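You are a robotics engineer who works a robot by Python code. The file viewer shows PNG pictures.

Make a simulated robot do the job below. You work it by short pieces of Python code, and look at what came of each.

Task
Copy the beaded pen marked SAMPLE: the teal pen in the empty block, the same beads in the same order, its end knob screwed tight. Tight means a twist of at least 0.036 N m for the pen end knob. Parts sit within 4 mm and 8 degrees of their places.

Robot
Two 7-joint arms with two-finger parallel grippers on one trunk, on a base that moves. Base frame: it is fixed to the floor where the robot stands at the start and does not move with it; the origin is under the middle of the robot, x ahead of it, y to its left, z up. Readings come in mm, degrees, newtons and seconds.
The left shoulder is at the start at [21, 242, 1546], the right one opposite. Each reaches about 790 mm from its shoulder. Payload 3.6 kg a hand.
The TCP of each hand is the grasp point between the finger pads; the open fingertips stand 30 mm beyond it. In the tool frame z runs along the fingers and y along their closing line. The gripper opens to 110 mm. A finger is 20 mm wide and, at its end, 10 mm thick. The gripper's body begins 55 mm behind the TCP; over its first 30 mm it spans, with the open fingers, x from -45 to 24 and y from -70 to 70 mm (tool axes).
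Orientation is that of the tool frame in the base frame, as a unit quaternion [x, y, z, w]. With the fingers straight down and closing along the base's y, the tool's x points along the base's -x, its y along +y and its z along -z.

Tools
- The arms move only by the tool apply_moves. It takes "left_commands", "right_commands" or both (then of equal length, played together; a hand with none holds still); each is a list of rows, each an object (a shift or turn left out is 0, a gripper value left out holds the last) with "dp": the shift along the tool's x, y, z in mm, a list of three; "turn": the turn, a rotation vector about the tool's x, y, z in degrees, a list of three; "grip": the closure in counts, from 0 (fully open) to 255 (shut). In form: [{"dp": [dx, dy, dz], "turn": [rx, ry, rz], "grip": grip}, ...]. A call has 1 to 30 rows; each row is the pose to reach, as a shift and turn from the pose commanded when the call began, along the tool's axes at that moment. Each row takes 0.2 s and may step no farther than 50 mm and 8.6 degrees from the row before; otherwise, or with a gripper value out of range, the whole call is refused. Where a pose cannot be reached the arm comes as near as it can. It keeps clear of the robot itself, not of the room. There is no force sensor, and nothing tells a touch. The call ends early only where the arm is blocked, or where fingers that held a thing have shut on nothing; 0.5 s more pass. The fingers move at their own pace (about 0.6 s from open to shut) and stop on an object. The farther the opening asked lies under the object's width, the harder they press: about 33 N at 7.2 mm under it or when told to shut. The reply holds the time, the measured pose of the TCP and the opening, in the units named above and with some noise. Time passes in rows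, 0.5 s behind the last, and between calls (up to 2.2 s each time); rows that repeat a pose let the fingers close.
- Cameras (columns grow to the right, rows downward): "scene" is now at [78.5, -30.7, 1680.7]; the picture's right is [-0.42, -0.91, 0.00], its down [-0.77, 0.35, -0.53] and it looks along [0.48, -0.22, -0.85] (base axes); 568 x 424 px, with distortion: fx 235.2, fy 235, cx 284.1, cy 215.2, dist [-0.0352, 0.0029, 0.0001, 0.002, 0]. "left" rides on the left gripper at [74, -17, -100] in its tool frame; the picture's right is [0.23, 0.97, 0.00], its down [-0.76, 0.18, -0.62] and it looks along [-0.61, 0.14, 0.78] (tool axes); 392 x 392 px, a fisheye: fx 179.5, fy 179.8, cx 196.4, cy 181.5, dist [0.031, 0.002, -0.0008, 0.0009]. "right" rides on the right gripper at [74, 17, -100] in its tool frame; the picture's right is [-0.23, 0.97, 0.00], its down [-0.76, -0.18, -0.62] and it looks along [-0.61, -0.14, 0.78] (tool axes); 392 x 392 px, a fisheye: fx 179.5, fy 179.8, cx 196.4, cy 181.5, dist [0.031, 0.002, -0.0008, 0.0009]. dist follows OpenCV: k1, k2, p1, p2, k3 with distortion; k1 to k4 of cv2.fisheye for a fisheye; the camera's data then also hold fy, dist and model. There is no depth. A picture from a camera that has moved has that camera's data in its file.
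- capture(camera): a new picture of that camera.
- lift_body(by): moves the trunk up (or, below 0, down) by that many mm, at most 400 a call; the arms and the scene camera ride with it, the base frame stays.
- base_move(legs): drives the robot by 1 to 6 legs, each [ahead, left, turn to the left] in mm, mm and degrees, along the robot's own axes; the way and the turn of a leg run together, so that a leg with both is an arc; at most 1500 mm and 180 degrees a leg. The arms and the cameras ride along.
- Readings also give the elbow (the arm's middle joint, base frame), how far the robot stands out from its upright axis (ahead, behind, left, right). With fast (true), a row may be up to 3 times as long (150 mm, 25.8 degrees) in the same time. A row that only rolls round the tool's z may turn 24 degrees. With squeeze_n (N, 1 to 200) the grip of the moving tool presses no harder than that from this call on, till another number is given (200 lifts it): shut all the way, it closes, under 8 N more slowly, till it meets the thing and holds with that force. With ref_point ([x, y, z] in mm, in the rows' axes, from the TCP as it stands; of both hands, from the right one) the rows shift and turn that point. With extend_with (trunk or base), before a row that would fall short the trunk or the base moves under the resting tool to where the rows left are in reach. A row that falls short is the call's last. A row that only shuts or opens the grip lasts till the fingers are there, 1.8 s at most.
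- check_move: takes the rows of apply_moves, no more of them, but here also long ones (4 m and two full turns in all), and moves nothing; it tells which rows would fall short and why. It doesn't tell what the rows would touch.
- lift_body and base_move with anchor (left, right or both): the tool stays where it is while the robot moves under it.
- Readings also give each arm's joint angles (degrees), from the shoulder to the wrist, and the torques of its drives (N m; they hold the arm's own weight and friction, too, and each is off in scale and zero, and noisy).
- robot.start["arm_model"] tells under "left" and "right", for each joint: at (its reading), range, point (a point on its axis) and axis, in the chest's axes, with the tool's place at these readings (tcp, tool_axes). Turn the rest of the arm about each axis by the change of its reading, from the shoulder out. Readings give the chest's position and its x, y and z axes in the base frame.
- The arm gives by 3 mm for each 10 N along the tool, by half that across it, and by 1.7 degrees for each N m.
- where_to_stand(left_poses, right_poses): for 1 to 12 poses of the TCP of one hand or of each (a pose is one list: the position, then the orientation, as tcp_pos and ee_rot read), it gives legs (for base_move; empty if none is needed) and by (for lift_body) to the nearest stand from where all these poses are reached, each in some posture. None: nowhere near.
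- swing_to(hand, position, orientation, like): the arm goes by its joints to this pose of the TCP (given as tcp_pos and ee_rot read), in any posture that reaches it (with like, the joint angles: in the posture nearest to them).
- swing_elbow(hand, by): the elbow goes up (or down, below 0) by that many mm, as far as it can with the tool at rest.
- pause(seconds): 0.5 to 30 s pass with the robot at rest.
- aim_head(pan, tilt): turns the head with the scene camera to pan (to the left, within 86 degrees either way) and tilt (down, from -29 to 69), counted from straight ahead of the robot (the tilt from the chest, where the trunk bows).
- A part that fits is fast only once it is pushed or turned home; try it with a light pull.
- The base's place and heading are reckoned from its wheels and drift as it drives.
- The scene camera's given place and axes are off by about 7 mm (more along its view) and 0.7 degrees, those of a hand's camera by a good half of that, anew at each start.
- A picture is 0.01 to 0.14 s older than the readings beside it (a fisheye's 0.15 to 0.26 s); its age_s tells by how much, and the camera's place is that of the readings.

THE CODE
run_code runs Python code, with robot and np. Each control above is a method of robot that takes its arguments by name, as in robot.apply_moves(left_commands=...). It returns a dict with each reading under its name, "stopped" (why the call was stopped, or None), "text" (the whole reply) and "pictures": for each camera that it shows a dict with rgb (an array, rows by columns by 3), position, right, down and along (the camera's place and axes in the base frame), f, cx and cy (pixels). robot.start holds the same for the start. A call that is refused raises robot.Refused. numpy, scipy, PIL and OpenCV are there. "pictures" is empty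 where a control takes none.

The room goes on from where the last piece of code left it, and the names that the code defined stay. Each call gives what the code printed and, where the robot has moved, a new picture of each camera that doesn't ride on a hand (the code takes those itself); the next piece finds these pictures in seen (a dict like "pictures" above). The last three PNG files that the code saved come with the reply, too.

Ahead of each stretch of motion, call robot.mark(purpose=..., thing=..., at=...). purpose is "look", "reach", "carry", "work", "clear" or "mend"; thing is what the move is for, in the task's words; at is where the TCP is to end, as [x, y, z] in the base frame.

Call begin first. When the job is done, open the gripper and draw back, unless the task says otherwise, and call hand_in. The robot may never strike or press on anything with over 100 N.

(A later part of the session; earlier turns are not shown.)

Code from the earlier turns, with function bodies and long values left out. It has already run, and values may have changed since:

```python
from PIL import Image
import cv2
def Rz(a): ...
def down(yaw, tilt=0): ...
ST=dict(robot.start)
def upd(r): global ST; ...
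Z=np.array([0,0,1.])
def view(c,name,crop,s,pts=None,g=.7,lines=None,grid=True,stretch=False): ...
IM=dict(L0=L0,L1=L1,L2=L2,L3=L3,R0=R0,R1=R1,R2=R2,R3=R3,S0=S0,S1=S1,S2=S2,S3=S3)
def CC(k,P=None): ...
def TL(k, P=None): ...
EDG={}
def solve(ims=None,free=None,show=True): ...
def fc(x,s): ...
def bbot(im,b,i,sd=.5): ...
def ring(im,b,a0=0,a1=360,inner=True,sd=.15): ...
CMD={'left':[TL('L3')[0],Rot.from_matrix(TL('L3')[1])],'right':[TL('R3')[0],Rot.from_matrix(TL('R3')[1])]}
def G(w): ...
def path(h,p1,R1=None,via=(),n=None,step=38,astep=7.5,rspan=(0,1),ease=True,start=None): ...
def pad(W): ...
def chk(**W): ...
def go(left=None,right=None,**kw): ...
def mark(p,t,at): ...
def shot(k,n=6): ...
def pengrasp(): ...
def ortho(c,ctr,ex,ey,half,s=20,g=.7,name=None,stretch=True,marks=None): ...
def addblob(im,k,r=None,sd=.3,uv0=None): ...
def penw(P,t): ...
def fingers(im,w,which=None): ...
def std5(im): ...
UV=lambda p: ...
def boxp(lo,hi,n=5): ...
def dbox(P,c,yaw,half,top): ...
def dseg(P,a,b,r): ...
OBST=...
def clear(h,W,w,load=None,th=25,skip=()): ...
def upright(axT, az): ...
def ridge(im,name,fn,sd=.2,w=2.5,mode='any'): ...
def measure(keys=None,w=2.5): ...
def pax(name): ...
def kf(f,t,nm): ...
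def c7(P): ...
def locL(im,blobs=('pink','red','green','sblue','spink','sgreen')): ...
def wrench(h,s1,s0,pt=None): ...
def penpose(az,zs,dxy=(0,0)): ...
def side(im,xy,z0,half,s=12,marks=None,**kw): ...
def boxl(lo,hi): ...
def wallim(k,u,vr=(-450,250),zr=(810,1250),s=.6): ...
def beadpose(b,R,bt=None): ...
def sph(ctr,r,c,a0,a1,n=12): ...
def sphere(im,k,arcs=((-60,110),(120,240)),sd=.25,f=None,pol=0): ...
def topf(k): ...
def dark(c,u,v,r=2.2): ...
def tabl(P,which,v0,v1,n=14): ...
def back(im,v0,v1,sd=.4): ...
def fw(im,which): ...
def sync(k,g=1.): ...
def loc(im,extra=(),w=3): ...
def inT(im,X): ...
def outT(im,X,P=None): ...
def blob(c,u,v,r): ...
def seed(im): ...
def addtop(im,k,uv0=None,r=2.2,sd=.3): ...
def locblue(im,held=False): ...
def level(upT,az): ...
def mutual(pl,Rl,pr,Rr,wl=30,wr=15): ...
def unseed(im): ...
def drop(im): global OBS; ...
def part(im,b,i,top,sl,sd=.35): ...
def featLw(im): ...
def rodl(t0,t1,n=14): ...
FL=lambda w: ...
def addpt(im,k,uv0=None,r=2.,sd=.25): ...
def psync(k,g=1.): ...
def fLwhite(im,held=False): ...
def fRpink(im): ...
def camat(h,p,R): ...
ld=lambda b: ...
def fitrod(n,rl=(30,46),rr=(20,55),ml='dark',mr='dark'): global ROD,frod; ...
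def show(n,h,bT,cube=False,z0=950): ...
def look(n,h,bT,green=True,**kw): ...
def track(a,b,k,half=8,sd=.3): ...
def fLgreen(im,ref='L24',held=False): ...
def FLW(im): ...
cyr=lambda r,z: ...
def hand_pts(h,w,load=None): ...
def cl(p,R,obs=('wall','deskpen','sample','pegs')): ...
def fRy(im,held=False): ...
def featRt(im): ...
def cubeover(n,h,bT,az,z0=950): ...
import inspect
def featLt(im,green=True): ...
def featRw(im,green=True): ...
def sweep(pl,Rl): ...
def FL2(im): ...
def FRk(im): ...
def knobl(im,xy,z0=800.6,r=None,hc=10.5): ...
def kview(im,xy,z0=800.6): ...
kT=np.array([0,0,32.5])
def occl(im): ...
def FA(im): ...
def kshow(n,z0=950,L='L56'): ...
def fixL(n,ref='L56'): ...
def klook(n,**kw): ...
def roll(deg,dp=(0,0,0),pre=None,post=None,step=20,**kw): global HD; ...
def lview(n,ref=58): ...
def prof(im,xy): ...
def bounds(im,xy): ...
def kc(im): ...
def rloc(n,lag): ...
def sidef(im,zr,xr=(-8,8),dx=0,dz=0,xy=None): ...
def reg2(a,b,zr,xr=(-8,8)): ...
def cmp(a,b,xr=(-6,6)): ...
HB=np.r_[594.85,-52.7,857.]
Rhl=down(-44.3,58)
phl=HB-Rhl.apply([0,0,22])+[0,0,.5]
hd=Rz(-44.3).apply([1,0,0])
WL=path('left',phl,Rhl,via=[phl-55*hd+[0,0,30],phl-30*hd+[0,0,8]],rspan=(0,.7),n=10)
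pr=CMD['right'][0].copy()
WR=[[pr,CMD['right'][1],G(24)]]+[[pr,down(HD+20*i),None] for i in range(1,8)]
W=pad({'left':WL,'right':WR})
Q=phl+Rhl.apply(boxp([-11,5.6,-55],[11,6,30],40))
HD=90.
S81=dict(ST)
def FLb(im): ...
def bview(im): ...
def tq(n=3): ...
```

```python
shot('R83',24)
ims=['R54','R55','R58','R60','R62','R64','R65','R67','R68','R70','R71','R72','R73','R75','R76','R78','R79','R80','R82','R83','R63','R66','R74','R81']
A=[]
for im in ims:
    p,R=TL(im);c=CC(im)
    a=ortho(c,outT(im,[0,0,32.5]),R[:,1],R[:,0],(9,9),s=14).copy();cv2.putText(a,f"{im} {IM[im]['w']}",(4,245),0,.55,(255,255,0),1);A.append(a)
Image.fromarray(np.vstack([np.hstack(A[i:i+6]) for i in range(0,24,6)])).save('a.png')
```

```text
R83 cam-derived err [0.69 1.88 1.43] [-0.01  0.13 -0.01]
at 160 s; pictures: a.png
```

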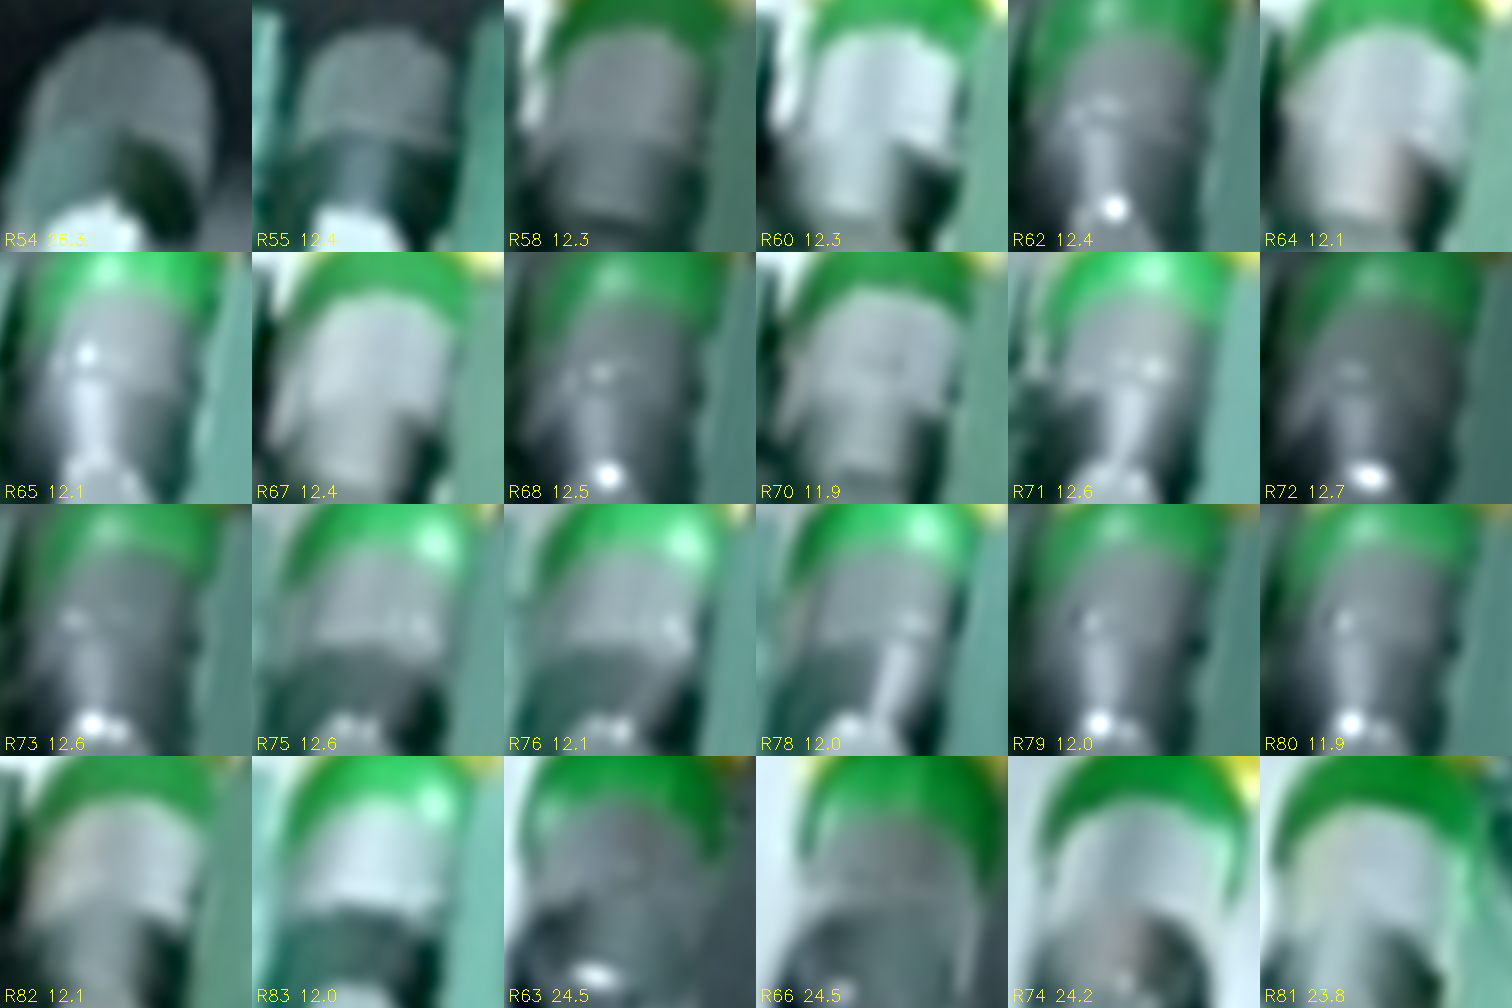

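```python
OP=[]
for i,a in enumerate((20,20)):
    roll(a,(0,0,0),step=10)
    OP.append((HD,ST['right_grip_width'],ST['left_grip_width'],ST['right_joint torques'][6],ST['left_joint torques'][4:]));shot(f'L{84+i}',8);shot(f'R{84+i}',8)
print(OP)
Image.fromarray(np.hstack([view(CC(i),None,(183,118,218,165),11,stretch=True) for i in ('L82','L83','L84','L85')])).save('b.png')
Image.fromarray(np.hstack([view(CC(i),None,(183,115,218,175),11,stretch=True) for i in ('R82','R83','R84','R85')])).save('a.png')
```

```text
2 every row is in reach
t 161.2 right cmd [593.   -52.45 976.5 ] err [-0.3  -0.65 -0.3 ] [-0.01  0.11 -0.13] w 12.5 
  q [57.5, -17.2, -67.5, 67.9, 90.1, -128.9, 100.5] tq [10.9, -6.24, 3.52, 5.03, 0.15, 0.09, 0.0] elbow [449.7, -299.5, 1125.0] chest [210.6, -140.8, 1289.3]
heading 10.0 stopped None
L84 cam-derived err [ 1.2  -0.89  0.63] [ 0.27 -0.31 -0.25]
R84 cam-derived err [0.35 1.95 1.7 ] [ 0.02  0.08 -0.04]
2 every row is in reach
t 162.1 right cmd [593.   -52.45 976.5 ] err [ 0.5  -0.45 -0.4 ] [-0.12 -0.1  -0.21] w 12.1 
  q [56.7, -17.6, -66.6, 67.5, 88.9, -129.7, 120.3] tq [11.35, -6.0, 3.74, 4.9, -0.17, 0.01, -0.1] elbow [448.4, -296.7, 1121.1] chest [210.4, -141.6, 1290.2]
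heading -10.0 stopped None
L85 cam-derived err [ 1.18 -1.32  1.79] [ 0.09 -0.21 -0.29]
R85 cam-derived err [2.17 1.19 1.02] [-0.13 -0.29 -0.17]
[(10.0, 12.5, 11.4, 0.0, [0.01, 0.51, 0.01]), (-10.0, 12.1, 11.4, -0.1, [-0.13, 0.38, -0.05])]
at 162 s; pictures: scene, b.png, a.png
```

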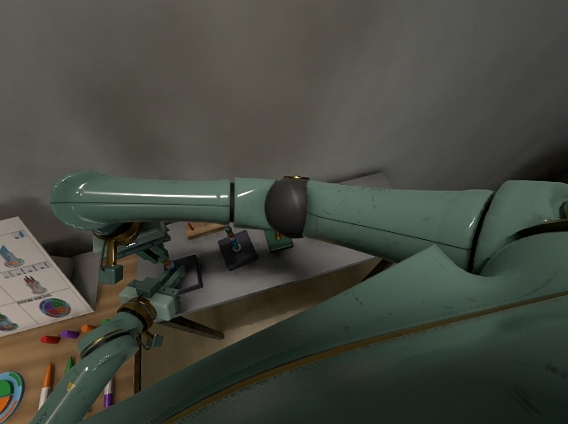

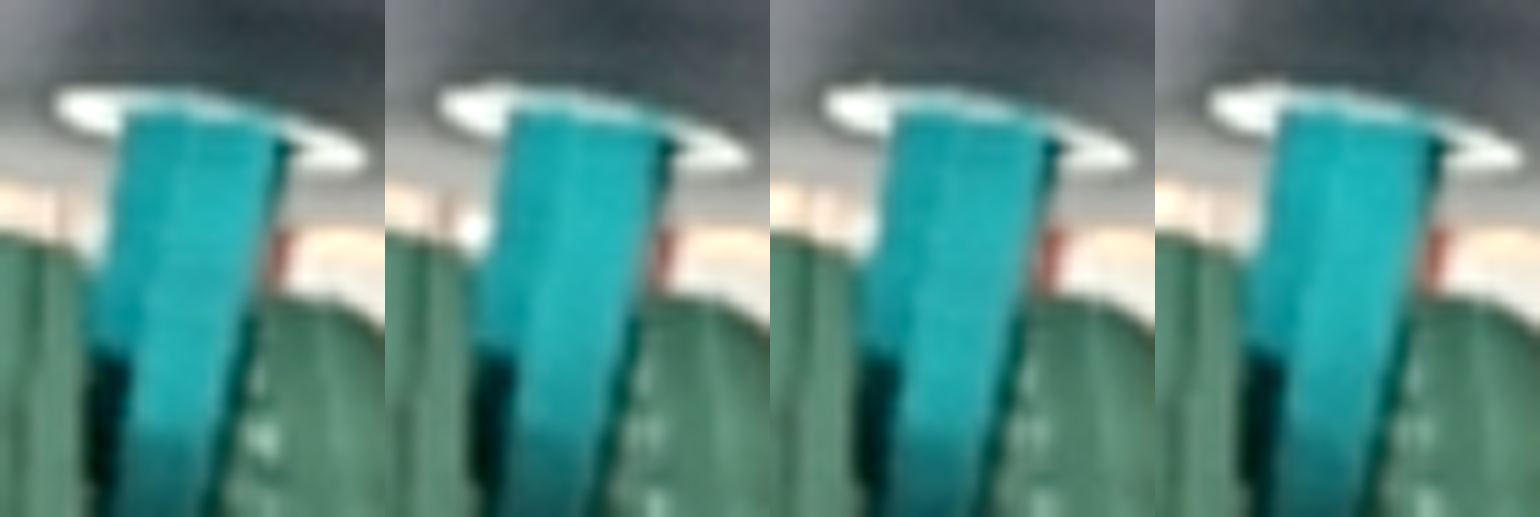

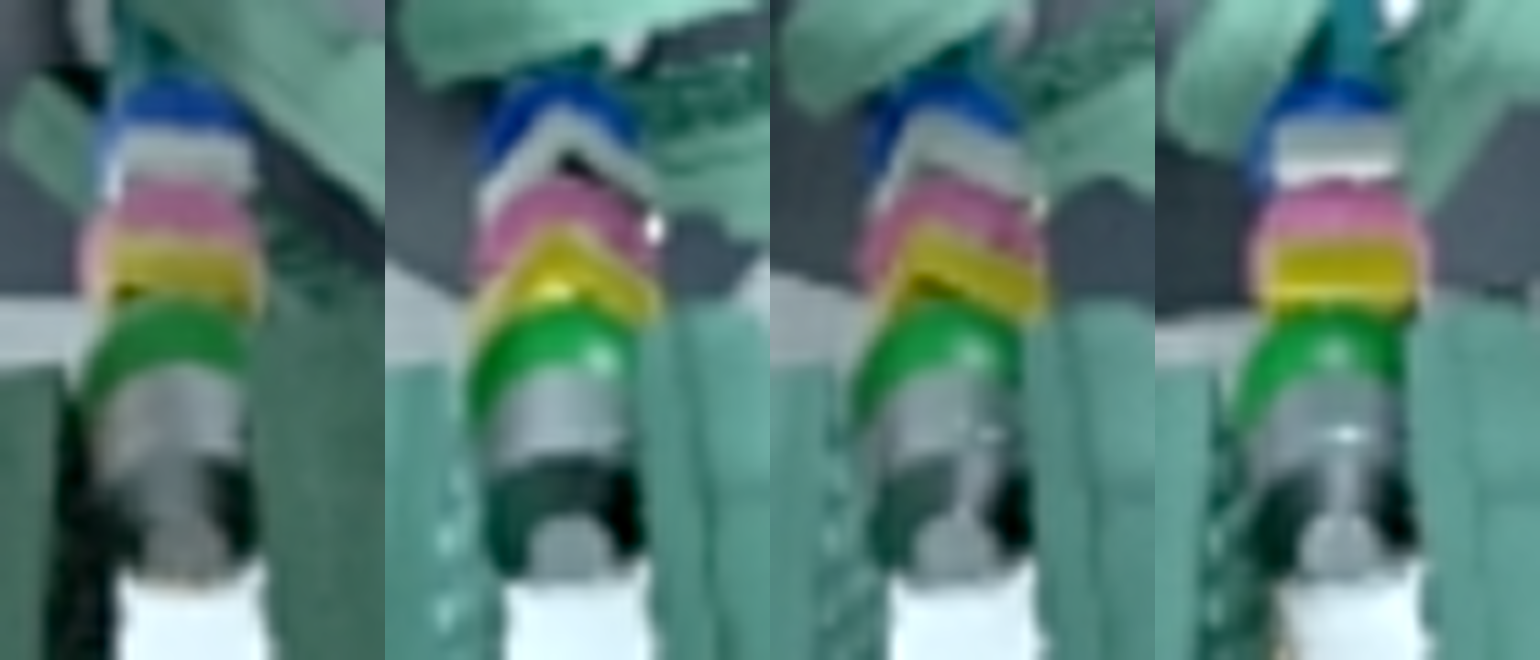

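```python
pl=CMD['left'][0].copy();pr=CMD['right'][0].copy()
pLend=np.array([605,82,965.]);pRend=np.array([500,-150,1012.])
WL=[[pl,CMD['left'][1],G(32)]]+path('left',pLend,down(-55,44),via=[pl-30*hd+[0,0,8],pl-55*hd+[0,0,30]],rspan=(.3,1),n=10)
WR=[[pr,CMD['right'][1],G(26)]]+path('right',pRend,down(12,20),via=[pr+[0,0,35],pr+[-20,-22,42]],rspan=(.2,1),n=10)
for W_ in (WL,WR):
    for w_ in W_[6:]:w_[2]=G(60)
STACK=961
clear('left',WL[:6],32,th=30);clear('right',WR[:6],26,th=30)
def clear2(h,W_,w,th=40):
    D=hand_pts(h,w);m={}
    for p_,R_,_ in W_:
        for k,P in D.items():
            for o,fn in OBST.items():
                d=fn(p_+R_.apply(P)).min()
                if d<m.get((k,o),th):m[(k,o)]=round(float(d))
    print(m)
clear2('left',WL[5:],60);clear2('right',WR[5:],60)
print([round(mutual(a[0],a[1],b[0],b[1],32 if i<6 else 60,26 if i<6 else 60)) for i,(a,b) in enumerate(zip(WL,WR))]);chk(left=WL,right=WR)
```

```text
clearance {('fing', 'block'): (9.8, 1), ('fing', 'mypen'): (8.0, 1.5)}
clearance {('fing', 'mypen'): (4.7, 1.5)}
{('fing', 'mypen'): 38}
{('fing', 'mypen'): 33}
[23, 35, 52, 69, 74, 87, 82, 102, 126, 149, 166]
{'left': 11, 'right': 11} every row is in reach
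at 162 s; pictures: scene
```

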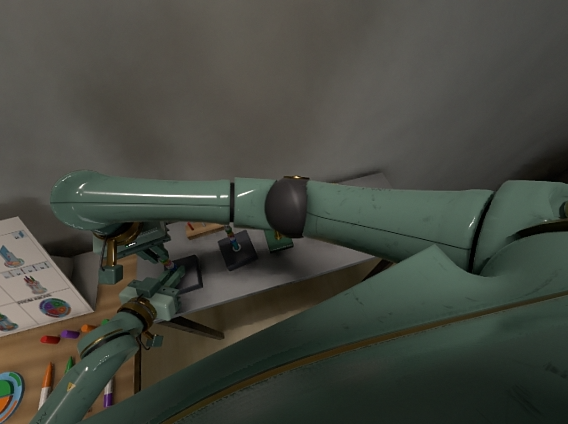

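```python
mark('clear','teal pen with its end knob',pRend)
go(left=WL,right=WR)
shot('L86',12);shot('R86',12)
FL2('L86');loc('L86',w=2.5);featRw('R86');loc('R86',w=2.5)
Image.fromarray(np.hstack([view(CC(im),None,(0,0,392,392),2) for im in ('L86','R86')])).save('a.png')
SM=[579.2,-207]
A=[side('L86',[595,-52.7],898,(16,70),s=7),side('L86',SM,898,(16,70),s=7),side('R86',[595,-52.7],898,(16,70),s=7),side('R86',SM,898,(16,70),s=7),side('L52',[595,-52.7],898,(16,70),s=7)]
Image.fromarray(np.hstack(A)).save('b.png')
for im in ('L86','L52','R86','R52'):print(im,bounds(im,[595,-52.7]),bounds(im,SM))
```

```text
{'left': 11, 'right': 11} every row is in reach
t 165.1 left cmd [605.  82. 965.] err [ 2.5  2.2 -0.9] [ 0.18 -0.2  -0.01] w 60.4 
  q [21.1, 78.7, -50.2, 123.0, 72.0, -30.1, 3.4] tq [5.79, 9.01, 5.8, 3.9, 0.01, 0.78, 0.0] elbow [349.1, 387.5, 1214.4] chest [210.7, -141.3, 1289.8]
t 165.1 right cmd [ 500. -150. 1012.] err [ 1.2 -0.2 -1.6] [0.08 0.1  0.02] w 59.9 
  q [55.8, 8.9, -79.7, 122.5, 89.9, -138.3, 129.4] tq [9.6, -3.47, 4.83, 3.76, -0.23, -0.15, -0.04] elbow [439.0, -439.0, 1098.5] chest [210.7, -141.3, 1289.8]
L86 cam-derived err [3.17 0.26 0.22] [ 0.13 -0.31  0.08]
R86 cam-derived err [0.89 1.15 0.36] [ 0.01  0.08 -0.02]
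L86 purple blob off [0.17 1.67]
cost 7.0
nL86 [-1.55  2.2  -0.56  0.02  0.06 -0.09] +- [0.71 0.73 0.75 0.11 0.13 0.14]
('L86', 'b0t2') (10, np.float64(-0.33), np.float64(0.26))
L86 vis-cmd [ 1.46  2.34 -0.46] [ 0.15 -0.25 -0.01]
R86 purple blob off [-0.29  0.07]
cost 4.9
nR86 [ 0.62 -0.97 -0.91  0.06 -0.02  0.06] +- [0.59 0.68 0.55 0.11 0.12 0.09]
R86 vis-cmd [ 1.53  0.36 -0.51] [0.06 0.06 0.04]
L86 [831.85 877.04 888.63 903.23 916.9  930.82 942.39] [832.83 878.53 889.32 904.39 918.26 932.02 943.08]
L52 [831.67 877.25 888.74 903.25 916.55 931.05 943.02] [832.88 878.39 889.81 904.74 918.31 932.06 942.89]
R86 [830.61 875.54 888.04 902.53 917.55 928.98 945.89] [830.06 875.52 887.89 901.77 916.47 931.18 942.25]
R52 [830.81 875.82 887.93 902.91 916.65 929.72 944.3 ] [829.93 875.55 887.8  901.79 916.17 929.93 943.05]
at 165 s; pictures: scene, a.png, b.png
```

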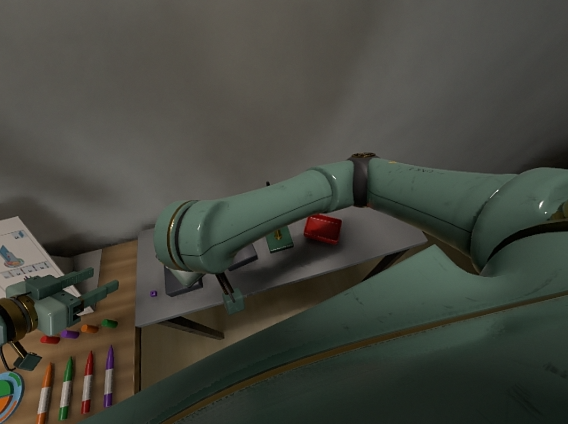

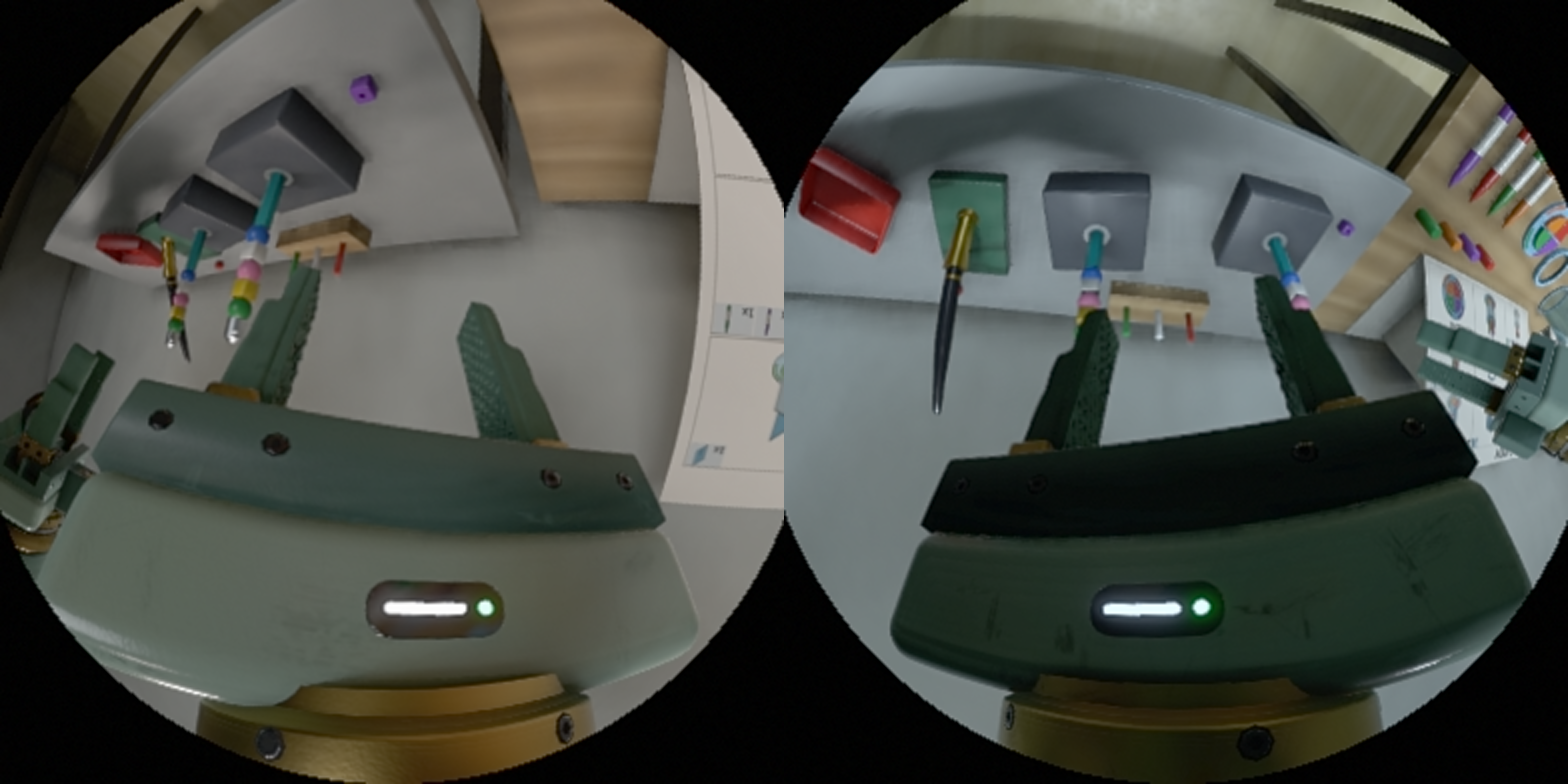

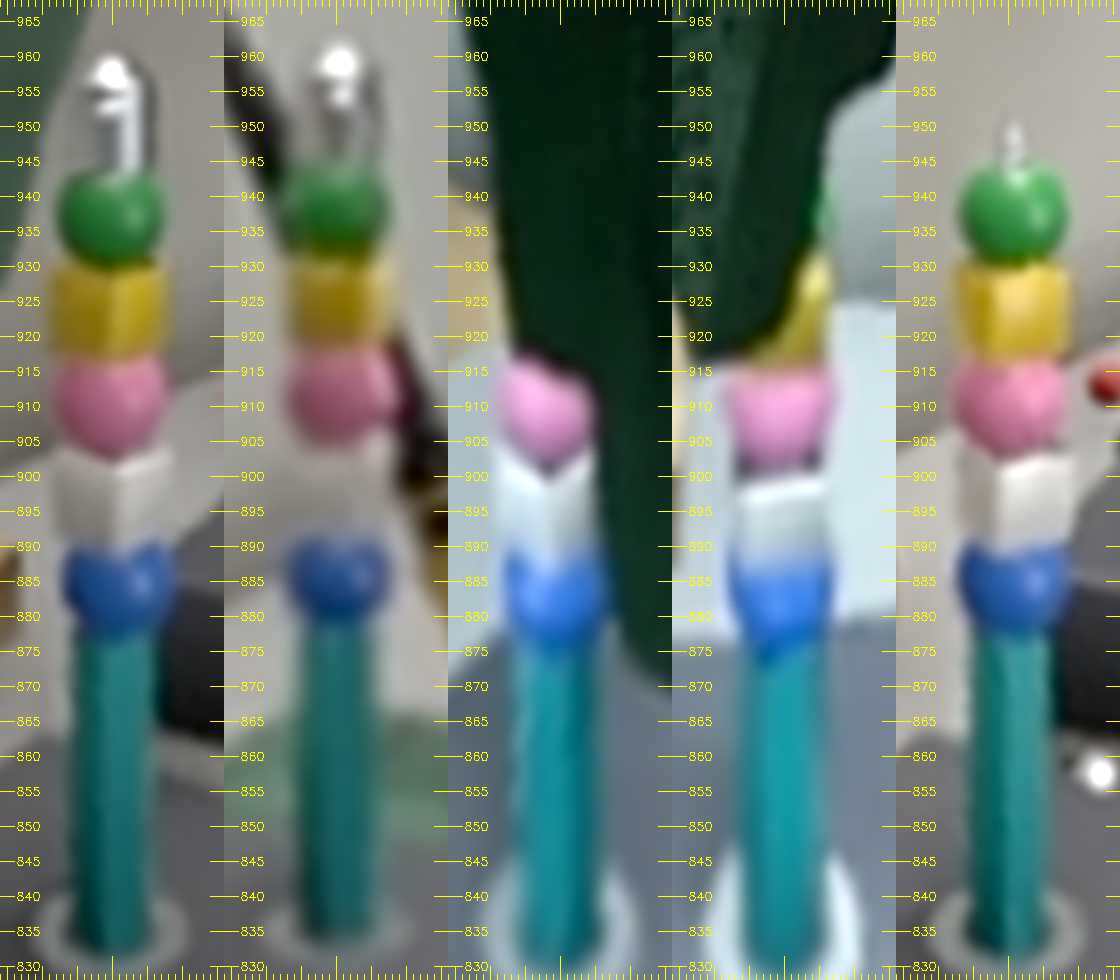

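Request:
hand_in()

```text
Handed in.
```

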